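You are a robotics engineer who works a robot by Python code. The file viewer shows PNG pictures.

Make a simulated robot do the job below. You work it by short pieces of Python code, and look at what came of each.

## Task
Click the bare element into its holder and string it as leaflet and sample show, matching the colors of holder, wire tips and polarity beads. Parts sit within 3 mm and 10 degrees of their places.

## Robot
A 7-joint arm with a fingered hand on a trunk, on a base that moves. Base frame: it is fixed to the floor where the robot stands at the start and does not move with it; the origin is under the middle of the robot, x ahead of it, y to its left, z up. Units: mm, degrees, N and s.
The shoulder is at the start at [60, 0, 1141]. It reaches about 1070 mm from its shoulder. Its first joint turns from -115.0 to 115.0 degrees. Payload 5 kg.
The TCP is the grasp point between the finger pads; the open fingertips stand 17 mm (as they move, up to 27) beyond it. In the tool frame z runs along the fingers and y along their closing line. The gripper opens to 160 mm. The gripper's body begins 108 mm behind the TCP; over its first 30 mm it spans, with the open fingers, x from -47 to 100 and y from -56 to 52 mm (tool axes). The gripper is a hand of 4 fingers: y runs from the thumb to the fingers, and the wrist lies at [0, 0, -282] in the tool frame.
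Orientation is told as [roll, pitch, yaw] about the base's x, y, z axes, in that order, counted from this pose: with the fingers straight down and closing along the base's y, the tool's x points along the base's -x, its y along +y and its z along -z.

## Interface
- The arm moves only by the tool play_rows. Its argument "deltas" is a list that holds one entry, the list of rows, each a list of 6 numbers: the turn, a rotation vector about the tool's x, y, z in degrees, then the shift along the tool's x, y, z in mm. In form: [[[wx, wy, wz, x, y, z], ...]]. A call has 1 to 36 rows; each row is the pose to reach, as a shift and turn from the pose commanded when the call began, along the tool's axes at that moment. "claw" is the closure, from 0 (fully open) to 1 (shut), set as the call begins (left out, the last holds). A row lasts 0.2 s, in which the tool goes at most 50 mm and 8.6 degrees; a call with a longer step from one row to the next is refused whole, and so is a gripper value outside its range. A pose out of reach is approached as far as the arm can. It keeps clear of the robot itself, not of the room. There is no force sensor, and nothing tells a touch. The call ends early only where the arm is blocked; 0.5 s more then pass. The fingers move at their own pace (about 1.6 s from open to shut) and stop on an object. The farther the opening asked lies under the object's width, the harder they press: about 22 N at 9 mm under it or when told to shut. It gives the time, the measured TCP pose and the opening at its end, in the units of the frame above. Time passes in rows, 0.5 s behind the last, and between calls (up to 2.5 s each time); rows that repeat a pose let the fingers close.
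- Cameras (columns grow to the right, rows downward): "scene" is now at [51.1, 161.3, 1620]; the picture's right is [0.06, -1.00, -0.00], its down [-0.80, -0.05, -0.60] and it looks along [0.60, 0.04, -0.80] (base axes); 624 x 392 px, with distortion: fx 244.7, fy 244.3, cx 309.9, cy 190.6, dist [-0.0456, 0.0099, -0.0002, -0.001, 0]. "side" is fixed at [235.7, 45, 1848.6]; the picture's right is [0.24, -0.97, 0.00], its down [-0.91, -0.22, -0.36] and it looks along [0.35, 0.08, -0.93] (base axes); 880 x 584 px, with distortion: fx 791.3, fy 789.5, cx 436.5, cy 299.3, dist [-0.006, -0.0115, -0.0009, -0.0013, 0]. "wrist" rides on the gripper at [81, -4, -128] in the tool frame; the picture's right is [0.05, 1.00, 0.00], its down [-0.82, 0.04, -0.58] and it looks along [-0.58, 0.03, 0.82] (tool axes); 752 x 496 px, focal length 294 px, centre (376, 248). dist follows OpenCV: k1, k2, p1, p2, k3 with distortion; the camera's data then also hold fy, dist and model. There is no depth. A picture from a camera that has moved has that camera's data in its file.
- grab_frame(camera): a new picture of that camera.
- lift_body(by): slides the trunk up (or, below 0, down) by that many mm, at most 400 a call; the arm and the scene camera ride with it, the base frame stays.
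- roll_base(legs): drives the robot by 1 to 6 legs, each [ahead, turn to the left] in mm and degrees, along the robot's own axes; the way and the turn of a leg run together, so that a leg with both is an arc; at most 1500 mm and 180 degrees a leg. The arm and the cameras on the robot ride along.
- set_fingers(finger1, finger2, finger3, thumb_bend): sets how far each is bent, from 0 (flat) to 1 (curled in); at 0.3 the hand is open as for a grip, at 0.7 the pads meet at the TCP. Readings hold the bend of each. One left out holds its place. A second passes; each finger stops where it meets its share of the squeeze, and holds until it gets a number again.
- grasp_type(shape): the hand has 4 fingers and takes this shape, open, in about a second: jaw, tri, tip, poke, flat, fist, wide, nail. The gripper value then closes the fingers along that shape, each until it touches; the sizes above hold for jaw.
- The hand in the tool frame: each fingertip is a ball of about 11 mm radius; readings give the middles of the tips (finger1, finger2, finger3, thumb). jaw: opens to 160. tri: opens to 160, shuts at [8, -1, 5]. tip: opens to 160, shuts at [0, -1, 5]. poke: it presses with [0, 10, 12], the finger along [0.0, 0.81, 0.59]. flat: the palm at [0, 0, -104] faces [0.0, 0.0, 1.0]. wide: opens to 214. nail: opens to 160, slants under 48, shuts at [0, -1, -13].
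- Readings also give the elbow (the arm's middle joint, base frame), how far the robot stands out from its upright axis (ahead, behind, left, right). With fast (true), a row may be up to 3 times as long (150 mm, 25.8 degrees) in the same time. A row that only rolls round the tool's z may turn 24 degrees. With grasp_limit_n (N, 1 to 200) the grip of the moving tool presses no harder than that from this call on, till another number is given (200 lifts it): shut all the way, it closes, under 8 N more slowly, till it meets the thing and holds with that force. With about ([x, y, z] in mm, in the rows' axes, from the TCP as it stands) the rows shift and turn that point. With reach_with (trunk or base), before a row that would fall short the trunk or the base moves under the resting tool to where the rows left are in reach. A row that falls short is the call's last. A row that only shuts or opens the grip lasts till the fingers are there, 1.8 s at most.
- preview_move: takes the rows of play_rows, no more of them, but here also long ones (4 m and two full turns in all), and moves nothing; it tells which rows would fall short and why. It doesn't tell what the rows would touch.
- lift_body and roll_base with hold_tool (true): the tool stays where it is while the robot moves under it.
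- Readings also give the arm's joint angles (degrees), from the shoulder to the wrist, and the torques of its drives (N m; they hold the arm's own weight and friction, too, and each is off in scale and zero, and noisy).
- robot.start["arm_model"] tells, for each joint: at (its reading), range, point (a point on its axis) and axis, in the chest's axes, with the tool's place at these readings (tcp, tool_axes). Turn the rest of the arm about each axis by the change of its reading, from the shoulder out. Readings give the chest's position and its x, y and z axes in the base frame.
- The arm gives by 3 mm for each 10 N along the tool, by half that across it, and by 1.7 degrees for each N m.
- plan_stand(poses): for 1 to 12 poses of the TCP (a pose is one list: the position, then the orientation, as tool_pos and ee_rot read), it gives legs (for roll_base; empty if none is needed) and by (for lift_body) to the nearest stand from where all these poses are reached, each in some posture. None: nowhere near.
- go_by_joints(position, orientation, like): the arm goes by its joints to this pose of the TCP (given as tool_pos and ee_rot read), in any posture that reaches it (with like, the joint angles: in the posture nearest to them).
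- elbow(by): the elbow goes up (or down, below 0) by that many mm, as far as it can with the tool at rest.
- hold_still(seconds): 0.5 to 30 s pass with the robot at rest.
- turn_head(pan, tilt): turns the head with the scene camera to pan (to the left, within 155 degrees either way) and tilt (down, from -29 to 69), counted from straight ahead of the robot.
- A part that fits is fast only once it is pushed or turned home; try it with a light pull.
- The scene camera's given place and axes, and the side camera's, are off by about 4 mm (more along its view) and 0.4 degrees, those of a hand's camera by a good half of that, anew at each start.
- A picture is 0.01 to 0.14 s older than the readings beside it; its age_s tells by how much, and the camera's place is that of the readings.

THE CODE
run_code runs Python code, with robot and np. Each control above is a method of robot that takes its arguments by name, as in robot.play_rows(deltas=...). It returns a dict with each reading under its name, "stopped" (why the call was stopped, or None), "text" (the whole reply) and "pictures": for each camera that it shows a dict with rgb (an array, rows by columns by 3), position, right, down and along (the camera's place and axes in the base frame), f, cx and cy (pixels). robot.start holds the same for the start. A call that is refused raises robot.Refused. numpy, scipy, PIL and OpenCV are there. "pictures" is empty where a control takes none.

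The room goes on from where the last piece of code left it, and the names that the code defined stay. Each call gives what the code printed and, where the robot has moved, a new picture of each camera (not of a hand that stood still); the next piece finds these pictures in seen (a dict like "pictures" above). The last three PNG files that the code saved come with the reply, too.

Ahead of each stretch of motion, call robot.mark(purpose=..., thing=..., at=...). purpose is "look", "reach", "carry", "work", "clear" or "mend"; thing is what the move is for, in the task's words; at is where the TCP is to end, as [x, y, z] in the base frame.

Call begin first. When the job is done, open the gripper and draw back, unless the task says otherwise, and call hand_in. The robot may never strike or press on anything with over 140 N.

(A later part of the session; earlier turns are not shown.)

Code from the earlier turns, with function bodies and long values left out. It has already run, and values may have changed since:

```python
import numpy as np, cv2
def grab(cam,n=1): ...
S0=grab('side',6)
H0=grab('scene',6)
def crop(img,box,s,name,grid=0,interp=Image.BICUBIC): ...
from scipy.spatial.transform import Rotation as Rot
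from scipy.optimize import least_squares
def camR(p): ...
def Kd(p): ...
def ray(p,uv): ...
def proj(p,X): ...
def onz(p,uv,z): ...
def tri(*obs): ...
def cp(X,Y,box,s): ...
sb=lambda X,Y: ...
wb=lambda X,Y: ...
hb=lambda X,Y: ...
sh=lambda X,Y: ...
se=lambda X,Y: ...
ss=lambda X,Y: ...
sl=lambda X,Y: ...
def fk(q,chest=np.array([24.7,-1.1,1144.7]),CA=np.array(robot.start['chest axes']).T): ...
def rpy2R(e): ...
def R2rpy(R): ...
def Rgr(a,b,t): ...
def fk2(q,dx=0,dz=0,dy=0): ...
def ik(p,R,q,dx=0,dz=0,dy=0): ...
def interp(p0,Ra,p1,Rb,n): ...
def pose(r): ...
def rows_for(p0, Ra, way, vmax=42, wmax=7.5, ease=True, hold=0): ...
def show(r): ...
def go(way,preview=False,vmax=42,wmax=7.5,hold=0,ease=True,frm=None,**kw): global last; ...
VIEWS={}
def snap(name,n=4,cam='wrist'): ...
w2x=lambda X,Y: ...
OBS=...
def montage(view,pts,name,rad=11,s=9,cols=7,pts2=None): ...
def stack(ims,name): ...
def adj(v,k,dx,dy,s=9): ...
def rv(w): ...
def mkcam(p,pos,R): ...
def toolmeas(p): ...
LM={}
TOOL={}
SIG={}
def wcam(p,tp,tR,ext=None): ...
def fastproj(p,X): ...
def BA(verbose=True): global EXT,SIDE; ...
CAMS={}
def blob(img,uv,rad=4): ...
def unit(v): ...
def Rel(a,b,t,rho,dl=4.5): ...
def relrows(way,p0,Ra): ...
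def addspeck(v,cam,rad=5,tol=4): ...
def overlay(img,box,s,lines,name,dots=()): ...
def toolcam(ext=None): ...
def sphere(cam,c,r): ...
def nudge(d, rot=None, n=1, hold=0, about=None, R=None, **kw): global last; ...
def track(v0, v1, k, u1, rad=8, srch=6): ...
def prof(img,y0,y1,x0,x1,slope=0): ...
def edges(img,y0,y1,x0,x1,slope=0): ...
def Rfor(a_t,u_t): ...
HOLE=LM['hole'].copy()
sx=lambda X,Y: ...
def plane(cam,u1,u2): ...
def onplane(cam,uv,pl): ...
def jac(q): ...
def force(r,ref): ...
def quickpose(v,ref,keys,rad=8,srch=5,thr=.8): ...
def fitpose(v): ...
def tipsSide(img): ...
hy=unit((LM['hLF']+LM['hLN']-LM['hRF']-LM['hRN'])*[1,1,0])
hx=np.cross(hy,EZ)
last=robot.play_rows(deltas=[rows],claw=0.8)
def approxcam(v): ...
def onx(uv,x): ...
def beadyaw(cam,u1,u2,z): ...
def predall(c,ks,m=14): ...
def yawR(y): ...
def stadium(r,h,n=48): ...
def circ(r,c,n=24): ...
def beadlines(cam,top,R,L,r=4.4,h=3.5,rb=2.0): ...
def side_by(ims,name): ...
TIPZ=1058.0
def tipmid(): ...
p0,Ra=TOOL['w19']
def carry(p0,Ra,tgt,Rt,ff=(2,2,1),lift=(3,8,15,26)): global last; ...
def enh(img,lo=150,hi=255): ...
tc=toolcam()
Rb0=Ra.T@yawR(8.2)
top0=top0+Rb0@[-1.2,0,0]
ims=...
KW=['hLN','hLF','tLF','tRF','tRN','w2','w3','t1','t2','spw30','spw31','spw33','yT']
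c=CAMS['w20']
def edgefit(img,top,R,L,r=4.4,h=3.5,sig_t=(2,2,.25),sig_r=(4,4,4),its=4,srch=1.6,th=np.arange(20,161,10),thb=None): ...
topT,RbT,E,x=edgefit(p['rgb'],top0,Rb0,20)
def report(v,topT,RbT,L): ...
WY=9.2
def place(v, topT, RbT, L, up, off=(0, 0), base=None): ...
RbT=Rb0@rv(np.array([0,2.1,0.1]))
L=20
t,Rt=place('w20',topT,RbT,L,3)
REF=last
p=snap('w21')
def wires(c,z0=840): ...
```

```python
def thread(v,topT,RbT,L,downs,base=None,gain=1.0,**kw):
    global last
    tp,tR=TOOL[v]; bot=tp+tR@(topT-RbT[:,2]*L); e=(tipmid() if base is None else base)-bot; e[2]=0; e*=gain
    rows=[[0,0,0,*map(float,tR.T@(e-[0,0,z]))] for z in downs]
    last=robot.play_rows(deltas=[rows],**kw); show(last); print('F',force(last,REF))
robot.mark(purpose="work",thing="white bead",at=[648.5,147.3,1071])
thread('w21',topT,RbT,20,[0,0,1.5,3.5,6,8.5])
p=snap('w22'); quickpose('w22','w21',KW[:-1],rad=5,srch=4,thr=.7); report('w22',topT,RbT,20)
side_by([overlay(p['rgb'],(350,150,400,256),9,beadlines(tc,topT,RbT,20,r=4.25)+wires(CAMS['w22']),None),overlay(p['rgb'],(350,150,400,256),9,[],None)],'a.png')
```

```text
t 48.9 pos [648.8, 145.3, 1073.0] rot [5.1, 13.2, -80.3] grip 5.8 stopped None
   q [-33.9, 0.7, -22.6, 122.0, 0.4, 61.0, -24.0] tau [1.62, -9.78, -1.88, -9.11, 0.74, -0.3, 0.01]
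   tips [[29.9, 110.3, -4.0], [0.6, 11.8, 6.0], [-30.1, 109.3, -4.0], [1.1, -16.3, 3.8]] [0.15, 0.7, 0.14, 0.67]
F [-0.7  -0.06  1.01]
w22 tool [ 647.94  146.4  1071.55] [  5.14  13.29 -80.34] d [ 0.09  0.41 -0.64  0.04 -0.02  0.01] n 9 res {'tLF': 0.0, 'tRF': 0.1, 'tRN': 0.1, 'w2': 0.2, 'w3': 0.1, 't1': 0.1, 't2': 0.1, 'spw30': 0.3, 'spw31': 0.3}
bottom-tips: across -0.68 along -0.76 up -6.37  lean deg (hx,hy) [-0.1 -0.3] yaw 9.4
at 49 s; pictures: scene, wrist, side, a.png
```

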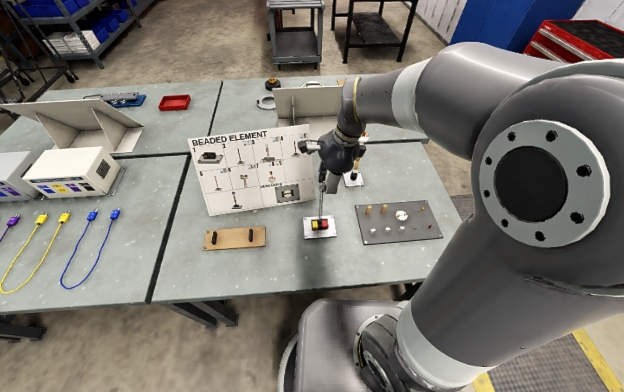

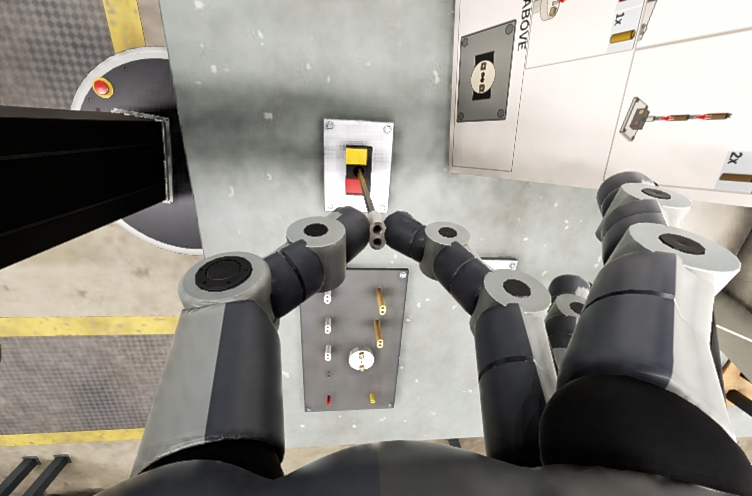

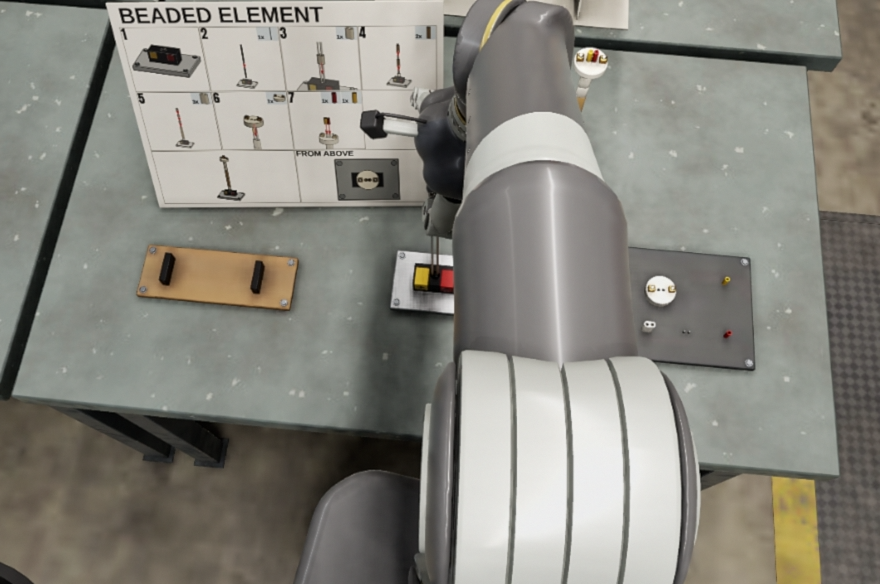

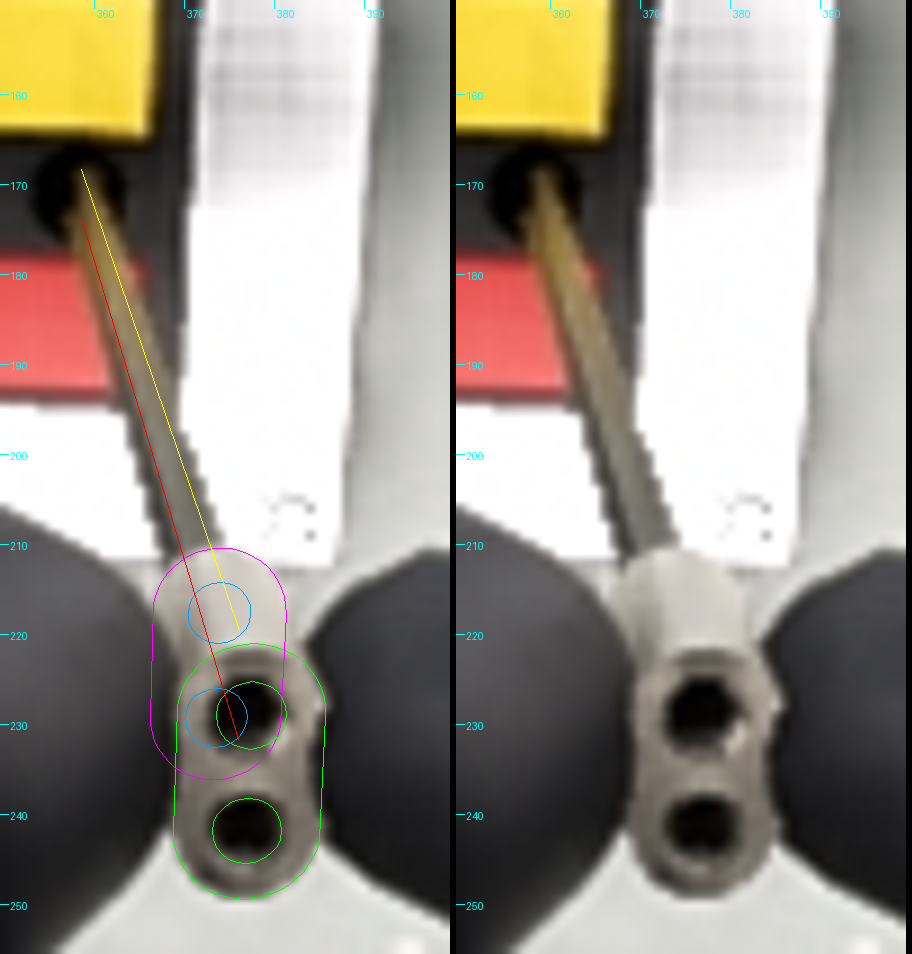

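```python
thread('w22',topT,RbT,20,[3,8,14,20,25,27],gain=0.6)
p=snap('w23'); quickpose('w23','w22',KW[:-1],rad=5,srch=4,thr=.7); report('w23',topT,RbT,20)
side_by([overlay(p['rgb'],(350,190,400,265),13,beadlines(tc,topT,RbT,20,r=4.25)+wires(CAMS['w23']),None),overlay(p['rgb'],(350,190,400,265),13,[],None)],'a.png')
```

```text
t 50.3 pos [649.1, 146.3, 1045.0] rot [5.0, 13.2, -80.3] grip 6.3 stopped None
   q [-33.3, 3.3, -22.5, 123.7, 4.0, 56.8, -25.6] tau [1.34, -10.95, -1.92, -8.68, 0.57, -0.58, 0.01]
   tips [[29.9, 110.3, -4.0], [0.6, 11.8, 6.0], [-30.1, 109.3, -4.0], [1.1, -16.3, 3.8]] [0.15, 0.7, 0.14, 0.67]
F [-0.98  0.67  0.93]
w23 tool [ 649.26  146.73 1044.44] [  5.04  13.26 -80.33] d [ 0.03 -0.42 -0.41  0.04 -0.01 -0.03] n 9 res {'tLF': 0.3, 'tRF': 0.2, 'tRN': 0.1, 'w2': 0.1, 'w3': 0.1, 't1': 0.2, 't2': 0.1, 'spw30': 0.2, 'spw31': 0.1}
bottom-tips: across 0.64 along -0.64 up -33.48  lean deg (hx,hy) [-0.  -0.3] yaw 9.5
at 50 s; pictures: scene, wrist, side, a.png
```

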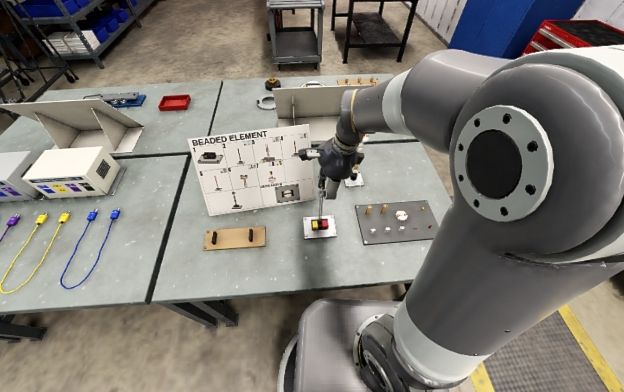

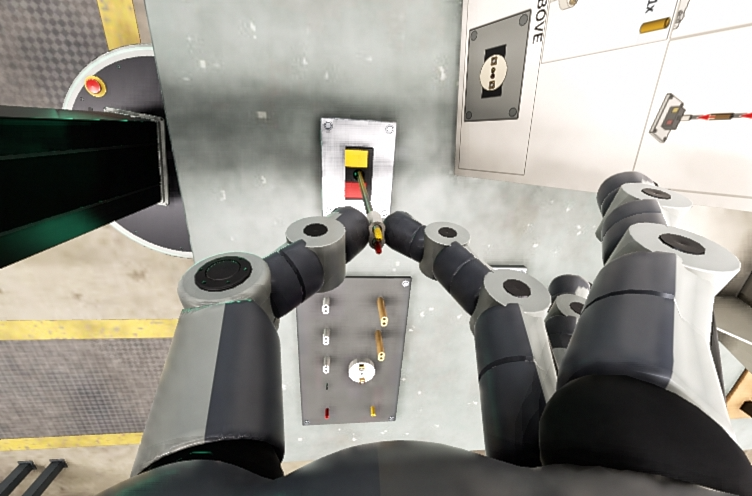

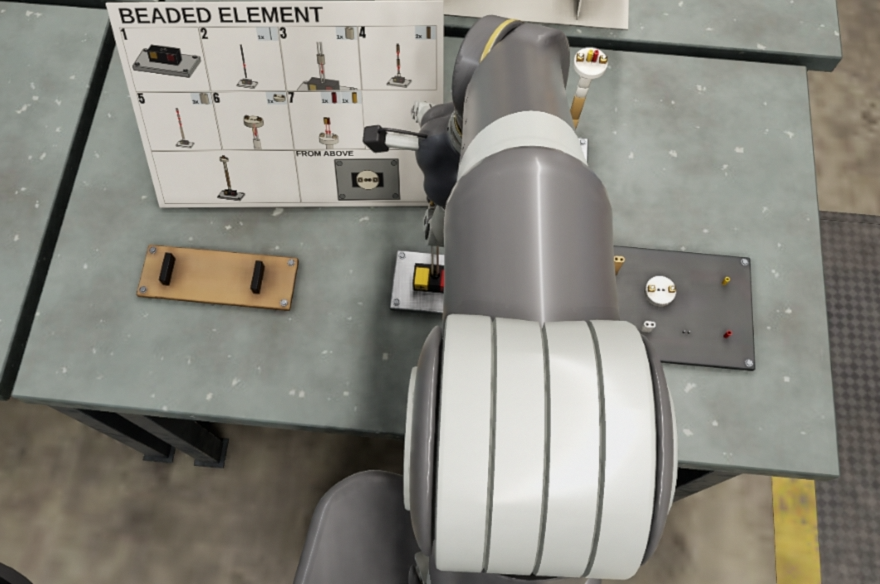

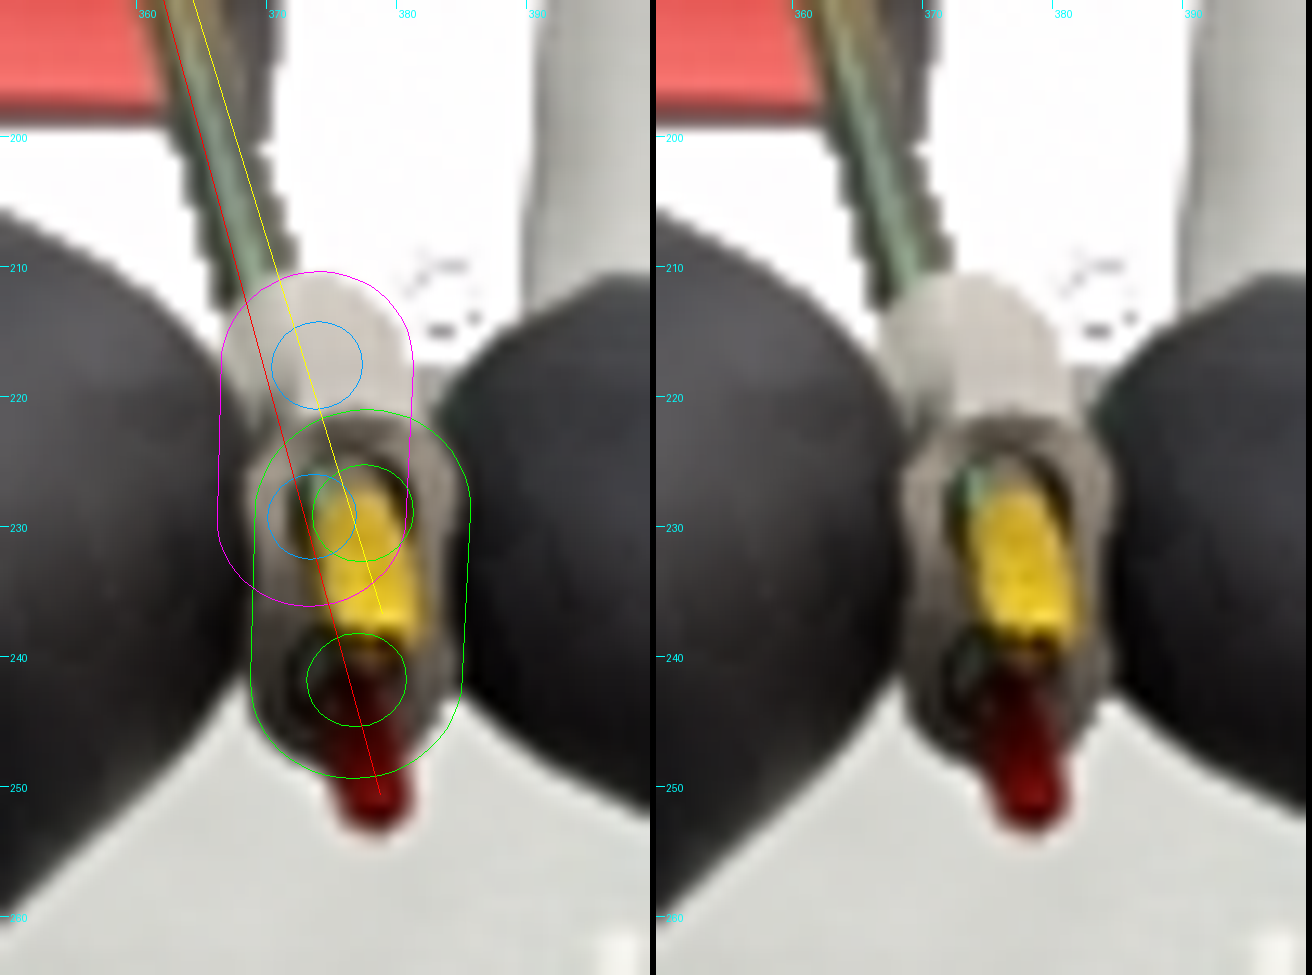

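```python
for v in ['w19','w20','w21','w22','w23']: 
    OBSX=globals().setdefault('OBSX',{}); OBSX[v]=OBS[v]
print('sample post',onz(CAMS['s0'],ss(355,988),836),'sample disc',tri((CAMS['s0'],ss(594,190)),(H0,hb(992,107)))[0],onz(CAMS['s0'],ss(594,190),1040))
robot.mark(purpose="clear",thing="white bead",at=[649,147,1044])
last=robot.play_rows(deltas=[[[0,0,0,0,0,0]]*2],claw=0.82); show(last)
p=snap('w24'); overlay(p['rgb'],(320,130,430,265),7,[],'a.png')
```

```text
sample post [889.9    8.36 836.  ] sample disc [ 881.34   13.92 1056.74] [ 891.89    6.62 1040.  ]
t 51.6 pos [649.3, 146.4, 1044.5] rot [5.1, 13.2, -80.3] grip 28.0 stopped None
   q [-33.3, 3.3, -22.5, 123.8, 4.1, 56.6, -25.5] tau [0.25, -10.83, -1.91, -9.06, 0.67, -0.22, -0.04]
   tips [[30.4, 124.8, -13.6], [-0.5, 25.2, 5.8], [-29.9, 123.8, -14.8], [0.1, -26.9, 4.0]] [0.02, 0.63, 0.02, 0.63]
at 52 s; pictures: scene, wrist, side, a.png
```

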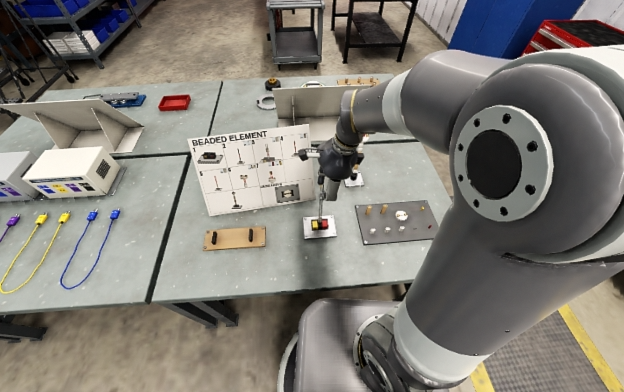

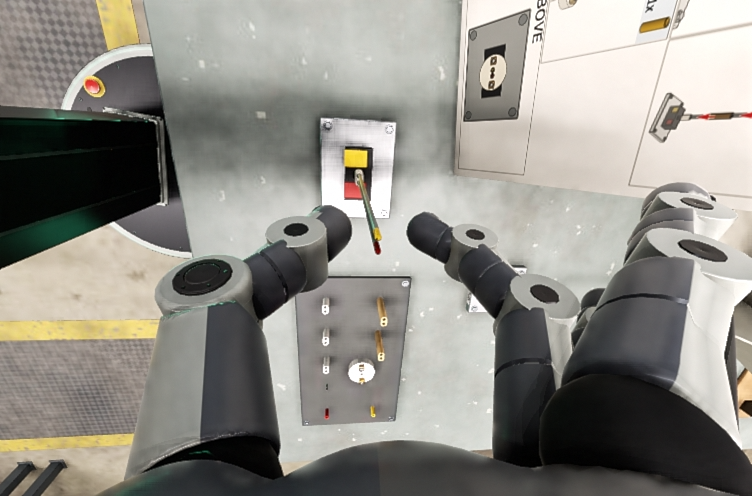

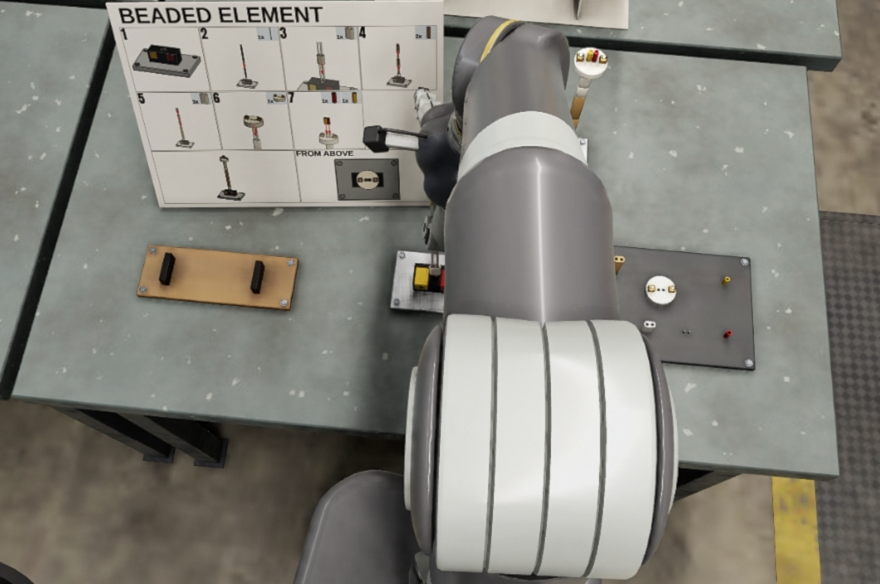

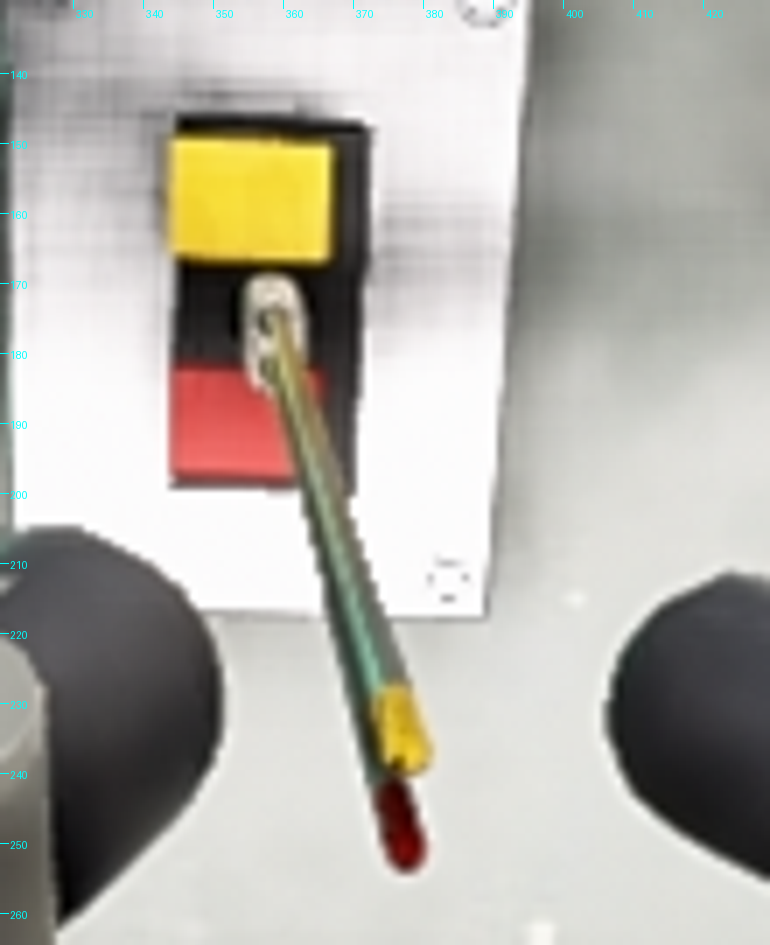

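```python
quickpose('w24','w23',KW[:-1],rad=5,srch=4,thr=.7)
OBS['w24']['yT']=cp(401,728,(320,130),7); OBS['w24']['rT']=cp(399,824,(320,130),7)
OBS['w24']['hLN']=None; del OBS['w24']['hLN']
for v in ['w19','w21','w22','w23']: OBSX[v]=OBS.pop(v)
BA(False); d=LM['yT']-LM['rT']; print(LM['yT'],LM['rT'],'yaw',np.degrees(np.arctan2(-d[0],d[1])),LM['hole'])
RB=Rel(-hy,hx,13,0,4.8); PC=np.array([-0.3,-0.7,4.8])
def reach(p0,Ra,tgt,Rt,ff=(-1.5,-2,0),out=45,drop=55,**kw):
    global last
    t2=np.array(tgt)+ff; p1=p0
    c1=p0-hy*out*2.2; c2=t2+[0,0,drop*2.2]
    s=np.linspace(0,1,400)[:,None]; Bz=(1-s)**3*p1+3*(1-s)**2*s*c1+3*(1-s)*s*s*c2+s**3*t2
    Lc=np.r_[0,np.cumsum(np.linalg.norm(np.diff(Bz,axis=0),axis=1))]
    n=int(np.ceil(Lc[-1]/44))+3; v=np.ones(n); v[0]=.35; v[1]=.75; v[-1]=.2; v[-2]=.45; v[-3]=.75; u=np.cumsum(v)/v.sum()
    w=np.degrees(Rot.from_matrix(Ra.T@Rt).as_rotvec()); rows=[]
    for x in u:
        P=np.array([np.interp(x*Lc[-1],Lc,Bz[:,i]) for i in range(3)]); rows.append([float(a) for a in np.r_[w*min(1,x*1.2),Ra.T@(P-p0)]])
    last=robot.play_rows(deltas=[rows+[rows[-1]]],**kw); show(last)
    if 'short' in last['text'] or last['stopped']: print(last['text'])
TGp=LM['t1']+[0,0,-18]-RB@PC
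robot.mark(purpose="reach",thing="tan bead",at=[float(v) for v in TGp])
reach(*TOOL['w24'],TGp+[0,0,2],RB,ff=(-1,-1,0))
p=snap('w25'); print(toolmeas(p)[0],TGp)
c=approxcam('w25')
pred=predall(c,['tLN','tLF','w1','w2','w3','t1','t2','disc','spw33','spw35'])
montage('w25',pred,'a.png',rad=20,s=6,cols=6)
overlay(p['rgb'],(330,190,430,280),11,beadlines(c,LM['t1'],yawR(8.2),50),'b.png')
```

```text
w24 tool [ 649.48  146.86 1043.68] [  5.11  13.24 -80.37] d [ 0.27 -0.34 -0.33  0.05 -0.01  0.05] n 9 res {'tLF': 0.2, 'tRF': 0.2, 'tRN': 0.1, 'w2': 0.1, 'w3': 0.2, 't1': 0.3, 't2': 0.1, 'spw30': 0.2, 'spw31': 0.1}
EXT [ 0.85 -1.64  1.16  0.05 -0.06  0.15] sd [0.65 0.76 0.76 0.08 0.09 0.07] SIDE [-1.41  0.77  2.84 -0.12 -0.02 -0.03] pp [ 0.02 -0.01]
w0 dpose [ 0.57 -0.06  0.03  0.03 -0.01 -0.03] rms 0.12 {}
w1 dpose [-0.54 -0.37 -0.33 -0.02  0.03 -0.03] rms 0.11 {}
w2 dpose [-0.09  0.19  0.71 -0.05 -0.02 -0.03] rms 0.13 {}
w3 dpose [-0.6   0.29  0.24  0.02  0.02 -0.05] rms 0.08 {}
w4 dpose [ 0.21  0.35 -0.27 -0.04 -0.01  0.07] rms 0.12 {}
w5 dpose [ 0.32  0.34 -0.23 -0.02  0.01  0.05] rms 0.13 {}
w6 dpose [ 0.21 -0.69  0.25 -0.   -0.01 -0.03] rms 0.13 {}
w7 dpose [-0.2   0.11 -0.33  0.01  0.   -0.02] rms 0.04 {}
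w8 dpose [-0.58 -0.44  0.36  0.01  0.   -0.03] rms 0.11 {}
w9 dpose [-0.05 -0.16  0.29 -0.03 -0.01 -0.01] rms 0.1 {}
w16 dpose [ 0.39 -0.23  0.21  0.01 -0.06 -0.  ] rms 0.12 {}
w17 dpose [-0.07  0.4  -0.28  0.01  0.   -0.01] rms 0.03 {}
w18 dpose [ 0.05 -0.07 -0.35  0.02 -0.02  0.05] rms 0.09 {}
w20 dpose [0.08 0.48 0.   0.01 0.05 0.03] rms 0.13 {}
w24 dpose [ 0.28 -0.18 -0.33  0.02 -0.01  0.02] rms 0.12 {}
s0 {}
[ 646.85  150.39 1052.17] [ 648.14  143.45 1052.17] yaw 10.542231876033052 [647.6  146.67 836.49]
t 54.5 pos [714.0, -36.7, 849.5] rot [4.8, 12.6, -81.5] grip 28.7 stopped None
   q [-7.6, 34.1, -23.5, 118.4, 34.4, 44.7, -70.6] tau [0.36, -18.03, -4.8, -5.78, 0.38, 0.33, 0.08]
   tips [[30.4, 124.8, -13.6], [-0.5, 25.2, 5.8], [-29.9, 124.1, -13.6], [0.1, -26.9, 4.0]] [0.01, 0.63, 0.01, 0.63]
[713.98 -36.86 849.59] [713.91 -36.37 844.96]
at 54 s; pictures: scene, wrist, side, a.png, b.png
```

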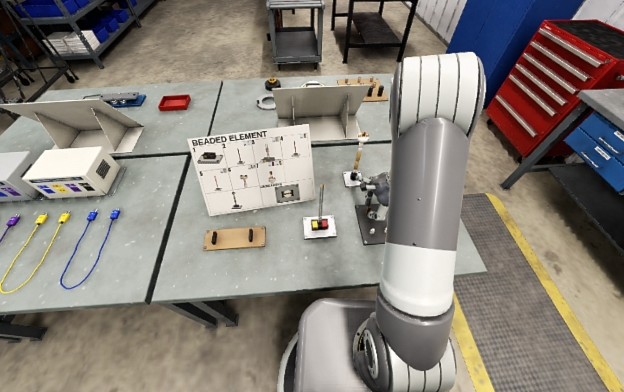

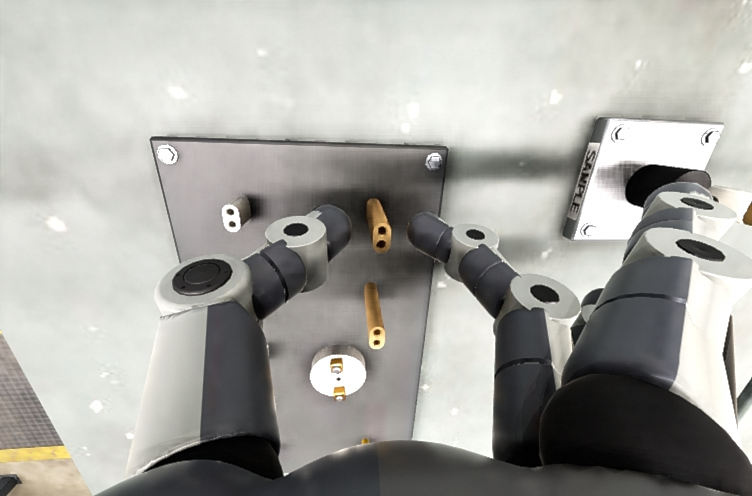

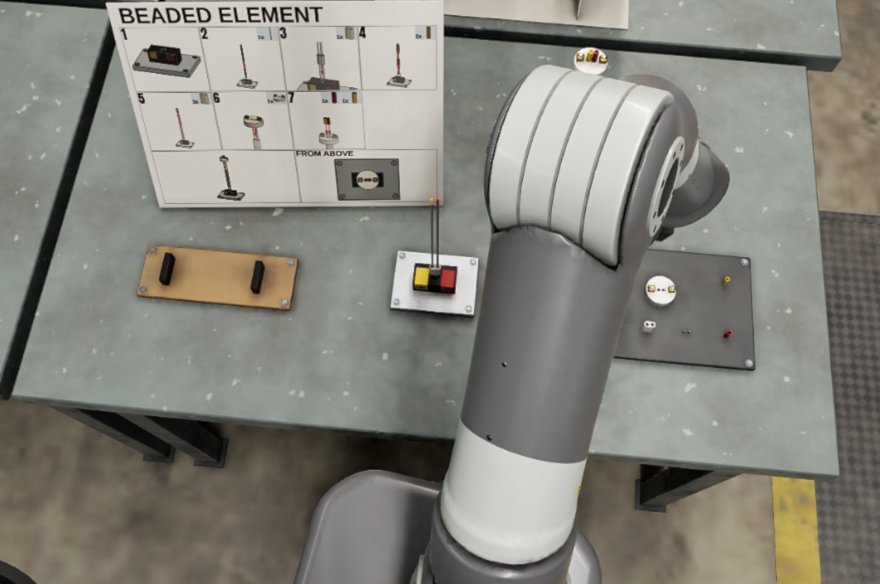

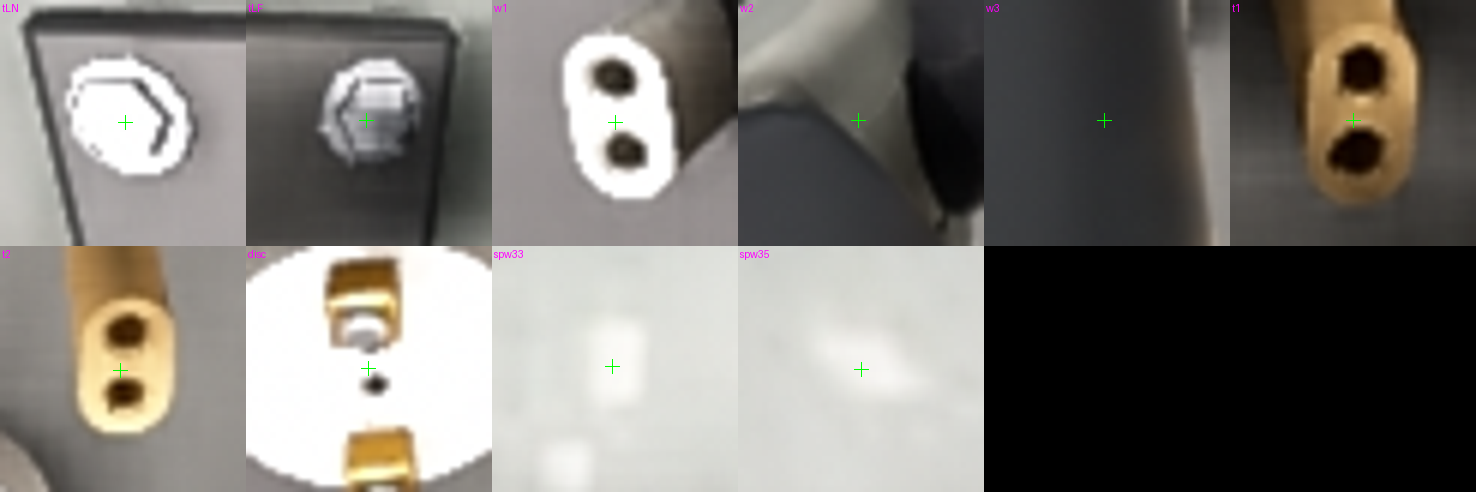

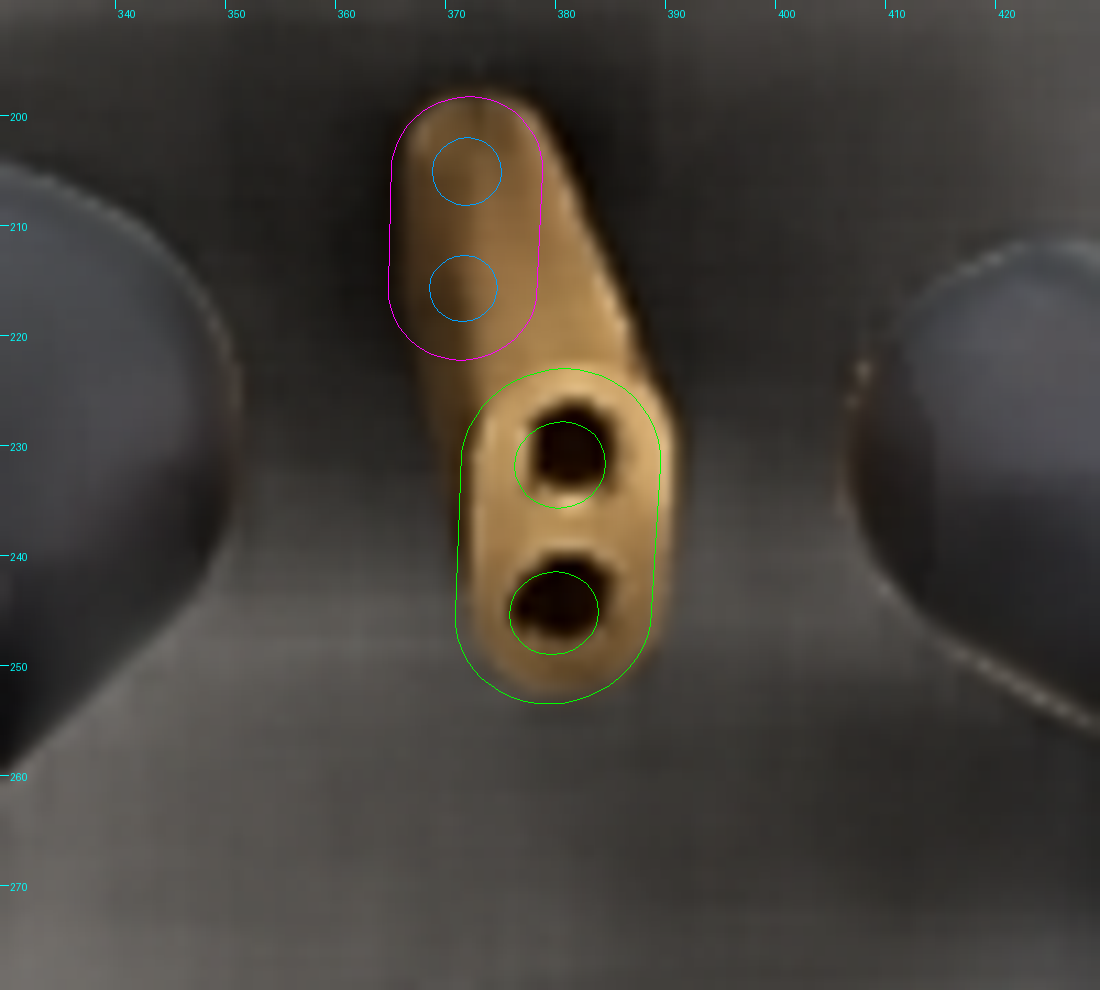

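```python
TIPZ=1058.5; WY=9.6
OBS['w25']={k:tuple(pred[k]) for k in ['tLN','tLF','w1','t1','t2','spw33','spw35']}
for k,d in {'tLN':(3,-5),'tLF':(5,-8),'w1':(3,-6),'t1':(8,-6),'t2':(5,-5),'spw33':(4,-4),'spw35':(1,-5)}.items(): adj('w25',k,*d,s=6)
import io,contextlib
def BAq():
    b=io.StringIO()
    with contextlib.redirect_stdout(b): BA(False)
    l=b.getvalue().splitlines(); print(l[0]); print(l[-2]); print(l[-1])
BAq()
tp,tR=TOOL['w25']; d=LM['t1']+[0,0,-16]-(tp+tR@PC); print(d)
nudge(d,claw=1.0,grasp_limit_n=6,hold=5)
p=snap('w26'); quickpose('w26','w25',['tLN','tLF','w1','t2','spw33','spw35'],rad=9,thr=.7)
overlay(p['rgb'],(330,190,430,280),11,beadlines(CAMS['w26'],LM['t1'],yawR(8.2),50),'b.png')
```

```text
EXT [ 0.75 -1.7   1.16  0.04 -0.06  0.14] sd [0.64 0.74 0.76 0.08 0.09 0.07] SIDE [-1.3   0.72  2.72 -0.12 -0.02 -0.02] pp [0.   0.01]
w25 dpose [-0.31 -0.53 -0.05 -0.   -0.02 -0.03] rms 0.07 {}
s0 {}
[ 0.36  1.06 -2.62]
t 56.8 pos [714.0, -36.0, 846.7] rot [4.8, 12.6, -81.6] grip 6.1 stopped None
   q [-7.5, 34.4, -23.3, 118.3, 34.8, 44.3, -70.7] tau [0.51, -17.14, -3.92, -6.09, 0.54, 0.28, 0.05]
   tips [[30.4, 100.2, 3.7], [-0.2, 11.6, 6.2], [-29.6, 100.4, 2.1], [-0.1, -15.1, 3.7]] [0.23, 0.69, 0.23, 0.68]
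w26 tool [713.9  -36.44 846.74] [  4.86  12.59 -81.61] d [-0.2  -0.69  0.59 -0.    0.02  0.01] n 6 res {'tLN': 0.1, 'tLF': 0.2, 'w1': 0.1, 't2': 0.1, 'spw33': 0.1, 'spw35': 0.0}
at 57 s; pictures: scene, wrist, side, b.png
```

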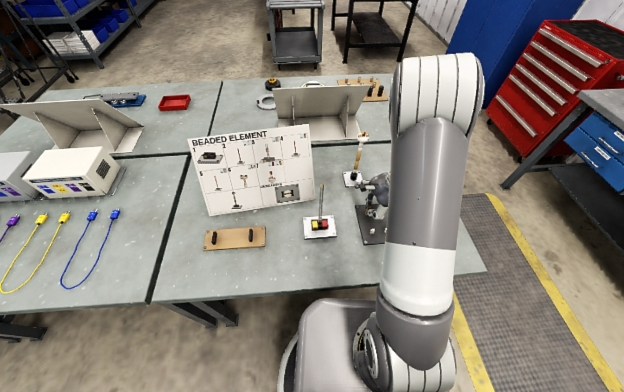

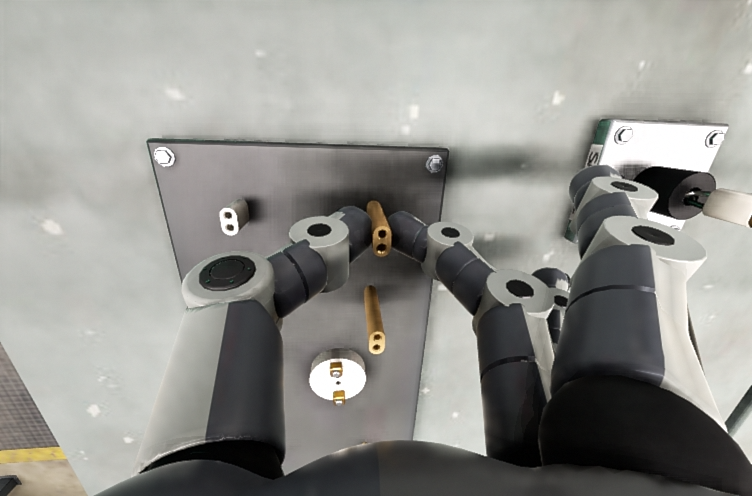

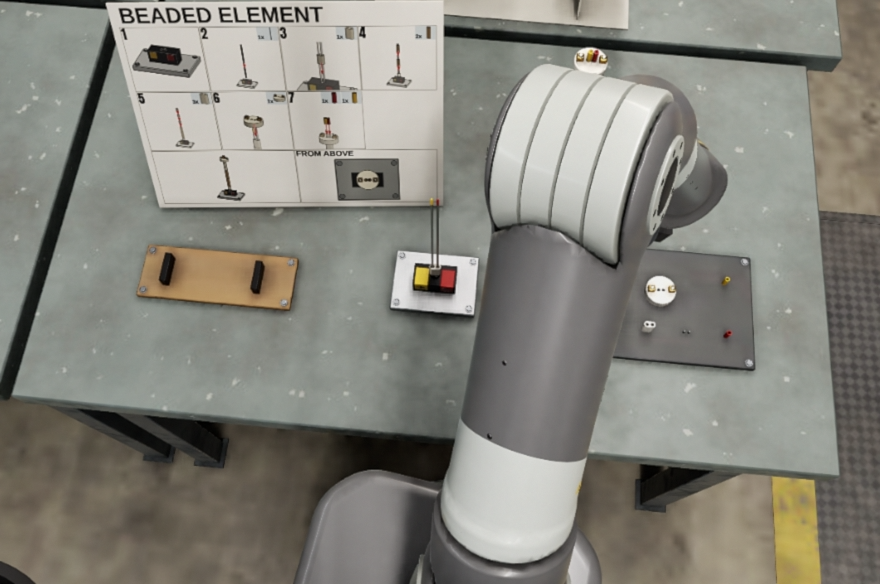

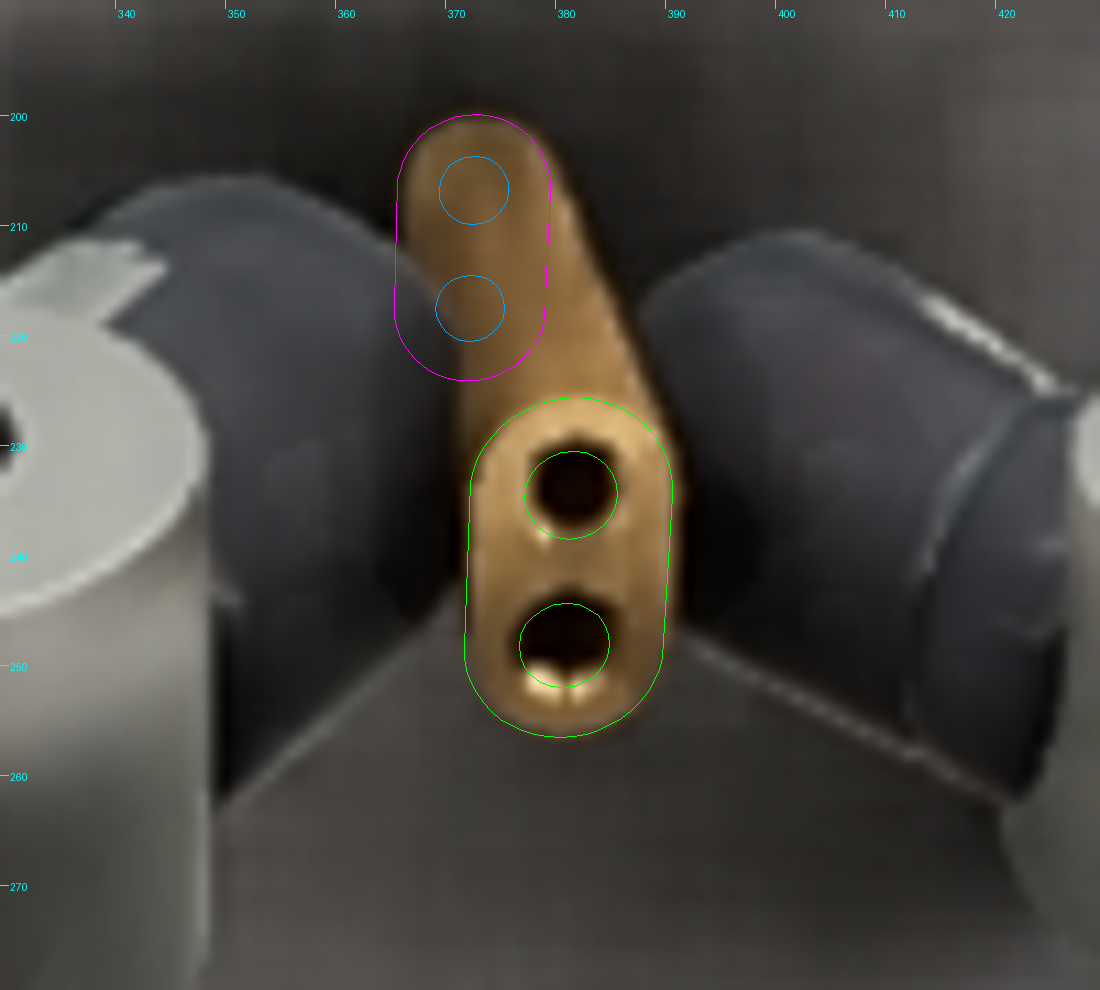

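```python
def take(v,key,L,yaw=8.2,up=14,back=9,ff=(0,0,0),lift=(3,8,16,28),thing='bead'):
    global top0,Rb0
    p0,Ra=TOOL[v]; top0=Ra.T@(LM[key]-p0); Rb0=Ra.T@yawR(yaw)
    tgt,Rt=place(v,top0,Rb0,L,up,off=(0,-back))
    robot.mark(purpose="carry",thing=thing,at=[float(a) for a in tgt]); carry(p0,Ra,tgt,Rt,ff=np.array(ff),lift=lift); return tgt
def colorblob(img,u,col,rad=9):
    x,y=int(round(u[0])),int(round(u[1])); g=img[y-rad:y+rad+1,x-6:x+7].astype(float); yy,xx=np.mgrid[y-rad:y+rad+1,x-6:x+7]
    s=g.sum(2)+30
    w=np.clip((g[...,1]-g[...,2])/s-.1,0,.1) if col=='y' else np.clip((g[...,0]-g[...,1])/s-.15,0,.15)
    return ((w*xx).sum()/w.sum(),(w*yy).sum()/w.sum())
tgt=take('w26','t1',50,thing='tan bead')
p=snap('w27'); print(toolmeas(p)[0],tgt)
KW=['hLN','hLF','tLF','tRF','tRN','w2','w3','t2','spw30','spw31','spw33']
quickpose('w27','w20',KW+['yT'],rad=5,srch=4,thr=.75)
topT,RbT,E,x=edgefit(p['rgb'],top0,Rb0,50); print(x); report('w27',topT,RbT,50)
c=CAMS['w27']; print('tips seen',[np.round(np.array(colorblob(p['rgb'],proj(c,LM[k]),k[0],6))-proj(c,LM[k]),2) for k in ('yT','rT')])
side_by([overlay(p['rgb'],(350,160,400,262),10,beadlines(tc,topT,RbT,50,r=4.4+x[6])+wires(c),None,dots=[(e,(255,0,0)) for e in E]),overlay(p['rgb'],(350,160,400,262),10,[],None)],'a.png')
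```

```text
t 60.5 pos [650.0, 138.2, 1110.8] rot [4.7, 12.8, -80.1] grip 6.0 stopped None
   q [-34.8, -1.8, -24.0, 118.4, -4.8, 68.4, -24.4] tau [1.09, -10.26, -1.33, -9.26, 0.79, -0.11, -0.02]
   tips [[29.5, 99.5, 3.4], [-0.2, 11.6, 6.2], [-30.0, 95.0, 5.2], [-0.1, -15.1, 3.7]] [0.23, 0.69, 0.27, 0.68]
[ 649.78  137.82 1110.27] [ 649.06  137.19 1111.11]
w27 tool [ 650.52  136.76 1110.16] [  4.63  12.93 -80.21] d [ 0.73 -1.06 -0.11  0.07  0.09 -0.05] n 9 res {'tLF': 0.2, 'tRF': 0.3, 'tRN': 0.3, 'w2': 0.1, 'w3': 0.1, 't2': 0.3, 'spw30': 0.0, 'spw31': 0.1, 'yT': 0.4}
[ 0.38  0.39 -0.01 -0.58 -0.05 -1.35 -0.07]
bottom-tips: across 1.65 along -9.52 up 13.05  lean deg (hx,hy) [0.2 0.2] yaw 8.3
tips seen [array([0.69, 0.96]), array([1.36, 0.96])]
at 60 s; pictures: scene, wrist, side, a.png
```

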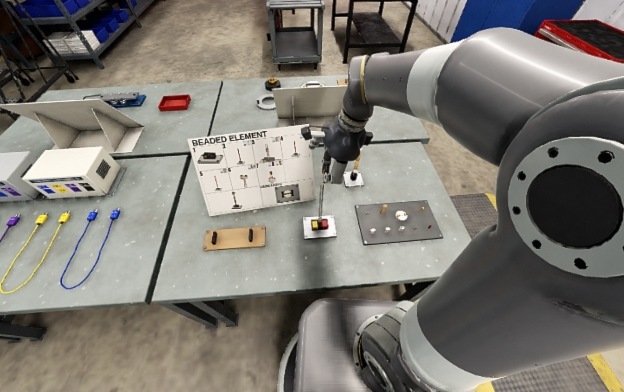

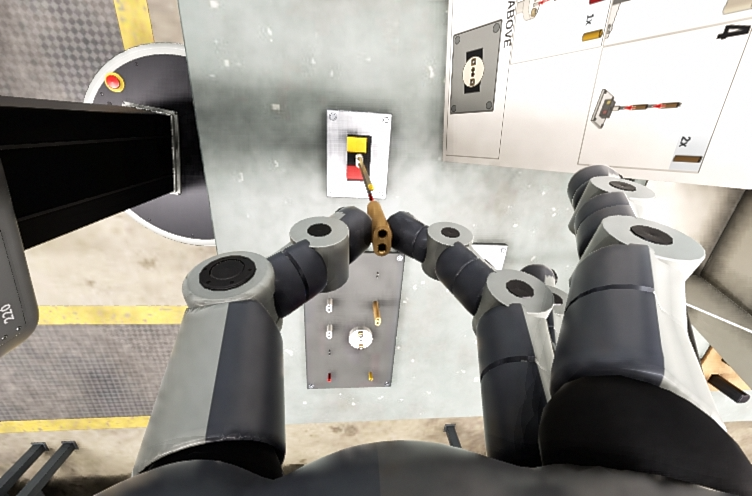

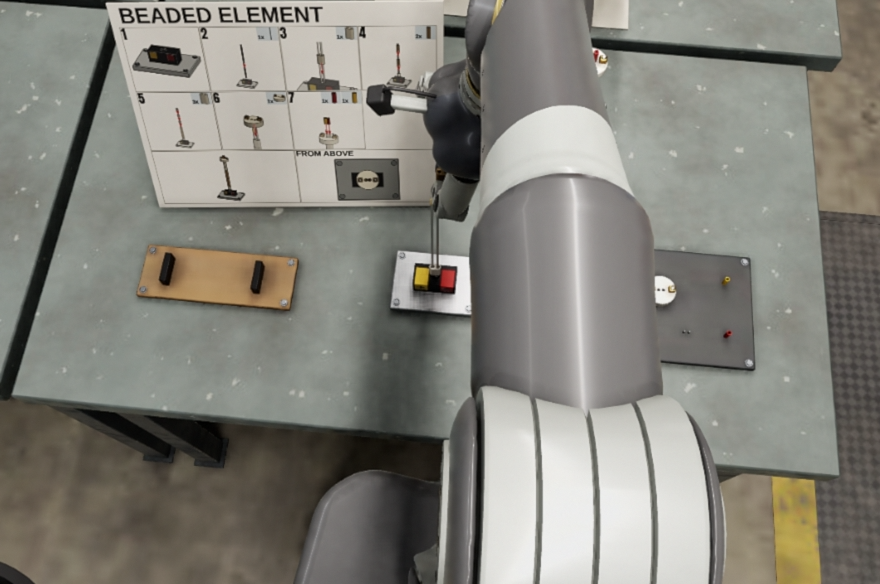

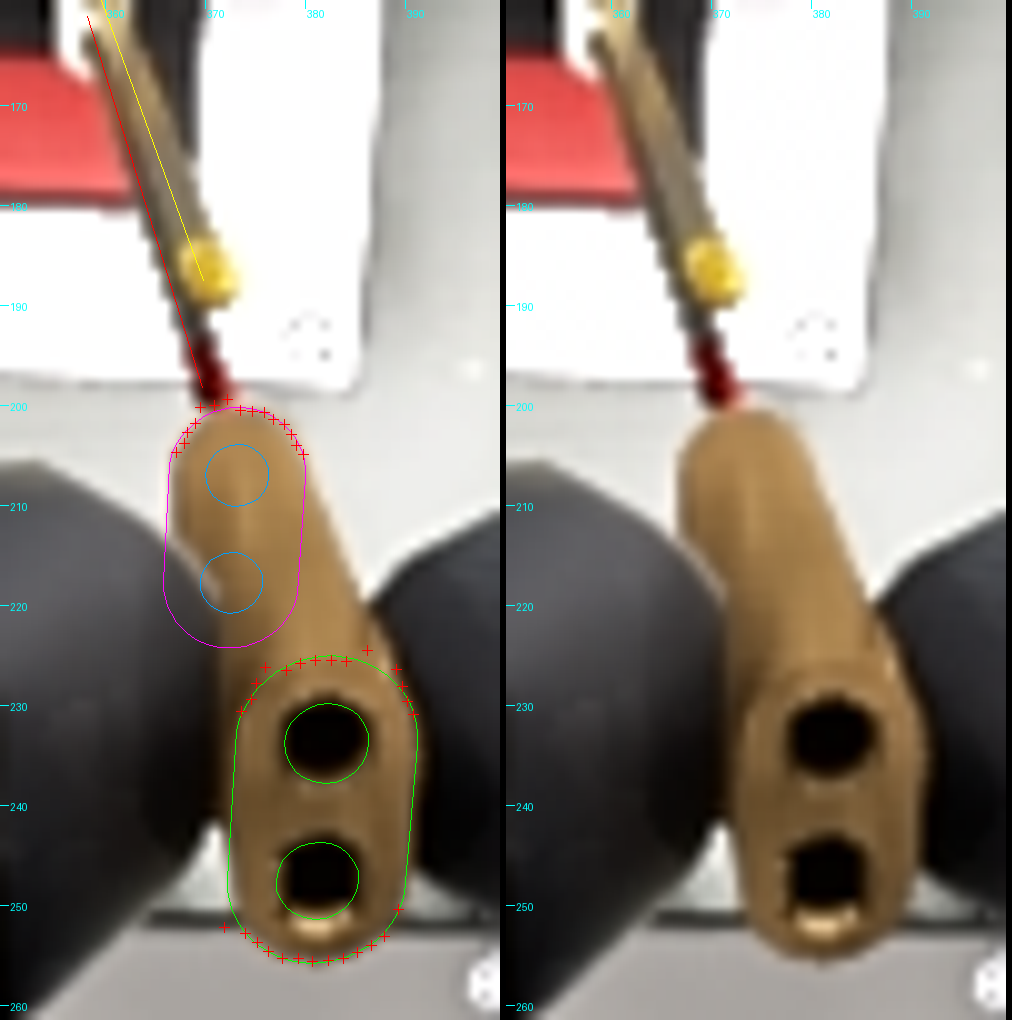

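```python
for v in ['w16','w20','w24','w27']:
    for k in ('yT','rT'):
        u=proj(CAMS[v],LM[k]); b=colorblob(VIEWS[v]['rgb'],u,k[0],7); b=colorblob(VIEWS[v]['rgb'],b,k[0],7)
        print(v,k,np.round(b,2),np.round(b-u,2),OBS[v].get(k))
        if k=='yT' or v in('w16','w24'): OBS[v][k]=b
SIG['yT']=SIG['rT']=.2
BAq(); d=LM['yT']-LM['rT']; print(LM['yT'],LM['rT'],'yaw',np.degrees(np.arctan2(-d[0],d[1])),LM['hole'])
c=CAMS['w27']; print(TOOL['w27'][0],R2rpy(TOOL['w27'][1]),[np.round(np.array(colorblob(p['rgb'],proj(c,LM[k]),k[0],7))-proj(c,LM[k]),2) for k in ('yT','rT')])
report('w27',topT,RbT,50)
montage('w27',OBS['w27'],'b.png',rad=9,s=10,cols=8,pts2={k:proj(c,LM[k]) for k in OBS['w27']})
Sx=grab('side',4); overlay(Sx['rgb'],(410,160,470,300),8,[(proj(CAMS['s0'],[HOLE,HOLE+[0,0,222]]),(0,255,0))],'a.png')
```

```text
w16 yT [372.26 192.97] [-0.34  0.48] (372.5, 192.3)
w16 rT [372.93 203.44] [0.22 0.35] (372.85, 203.2)
w20 yT [372.38 199.48] [-0.27  1.04] (np.float64(372.6314983950042), np.float64(198.40781613466945))
w20 rT [372.82 207.93] [ 0.06 -1.  ] None
w24 yT [376.17 234.14] [-0.58  0.6 ] (376.7857142857143, 233.5)
w24 rT [376.69 247.57] [0.14 0.43] (376.5, 247.21428571428572)
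w27 yT [369.87 186.73] [0.69 0.96] (np.float64(368.9534568411707), np.float64(185.48112642804347))
w27 rT [370.44 197.09] [1.36 0.96] None
EXT [ 0.72 -1.71  1.24  0.05 -0.06  0.14] sd [0.63 0.72 0.75 0.07 0.09 0.07] SIDE [-1.05  0.25  2.83 -0.1   0.   -0.01] pp [-0.    0.01]
w27 dpose [-0.05 -0.66 -0.2   0.04 -0.01 -0.01] rms 0.11 {}
s0 {}
[ 646.68  150.2  1052.34] [ 648.26  143.39 1052.32] yaw 13.064836060753594 [647.63 146.74 836.41]
[ 649.73  137.15 1110.07] [  4.73  12.88 -80.16] [array([ 0.02, -0.05]), array([0.26, 0.07])]
bottom-tips: across 1.01 along -8.94 up 12.96  lean deg (hx,hy) [0.1 0.3] yaw 8.3
at 60 s; pictures: b.png, a.png
```

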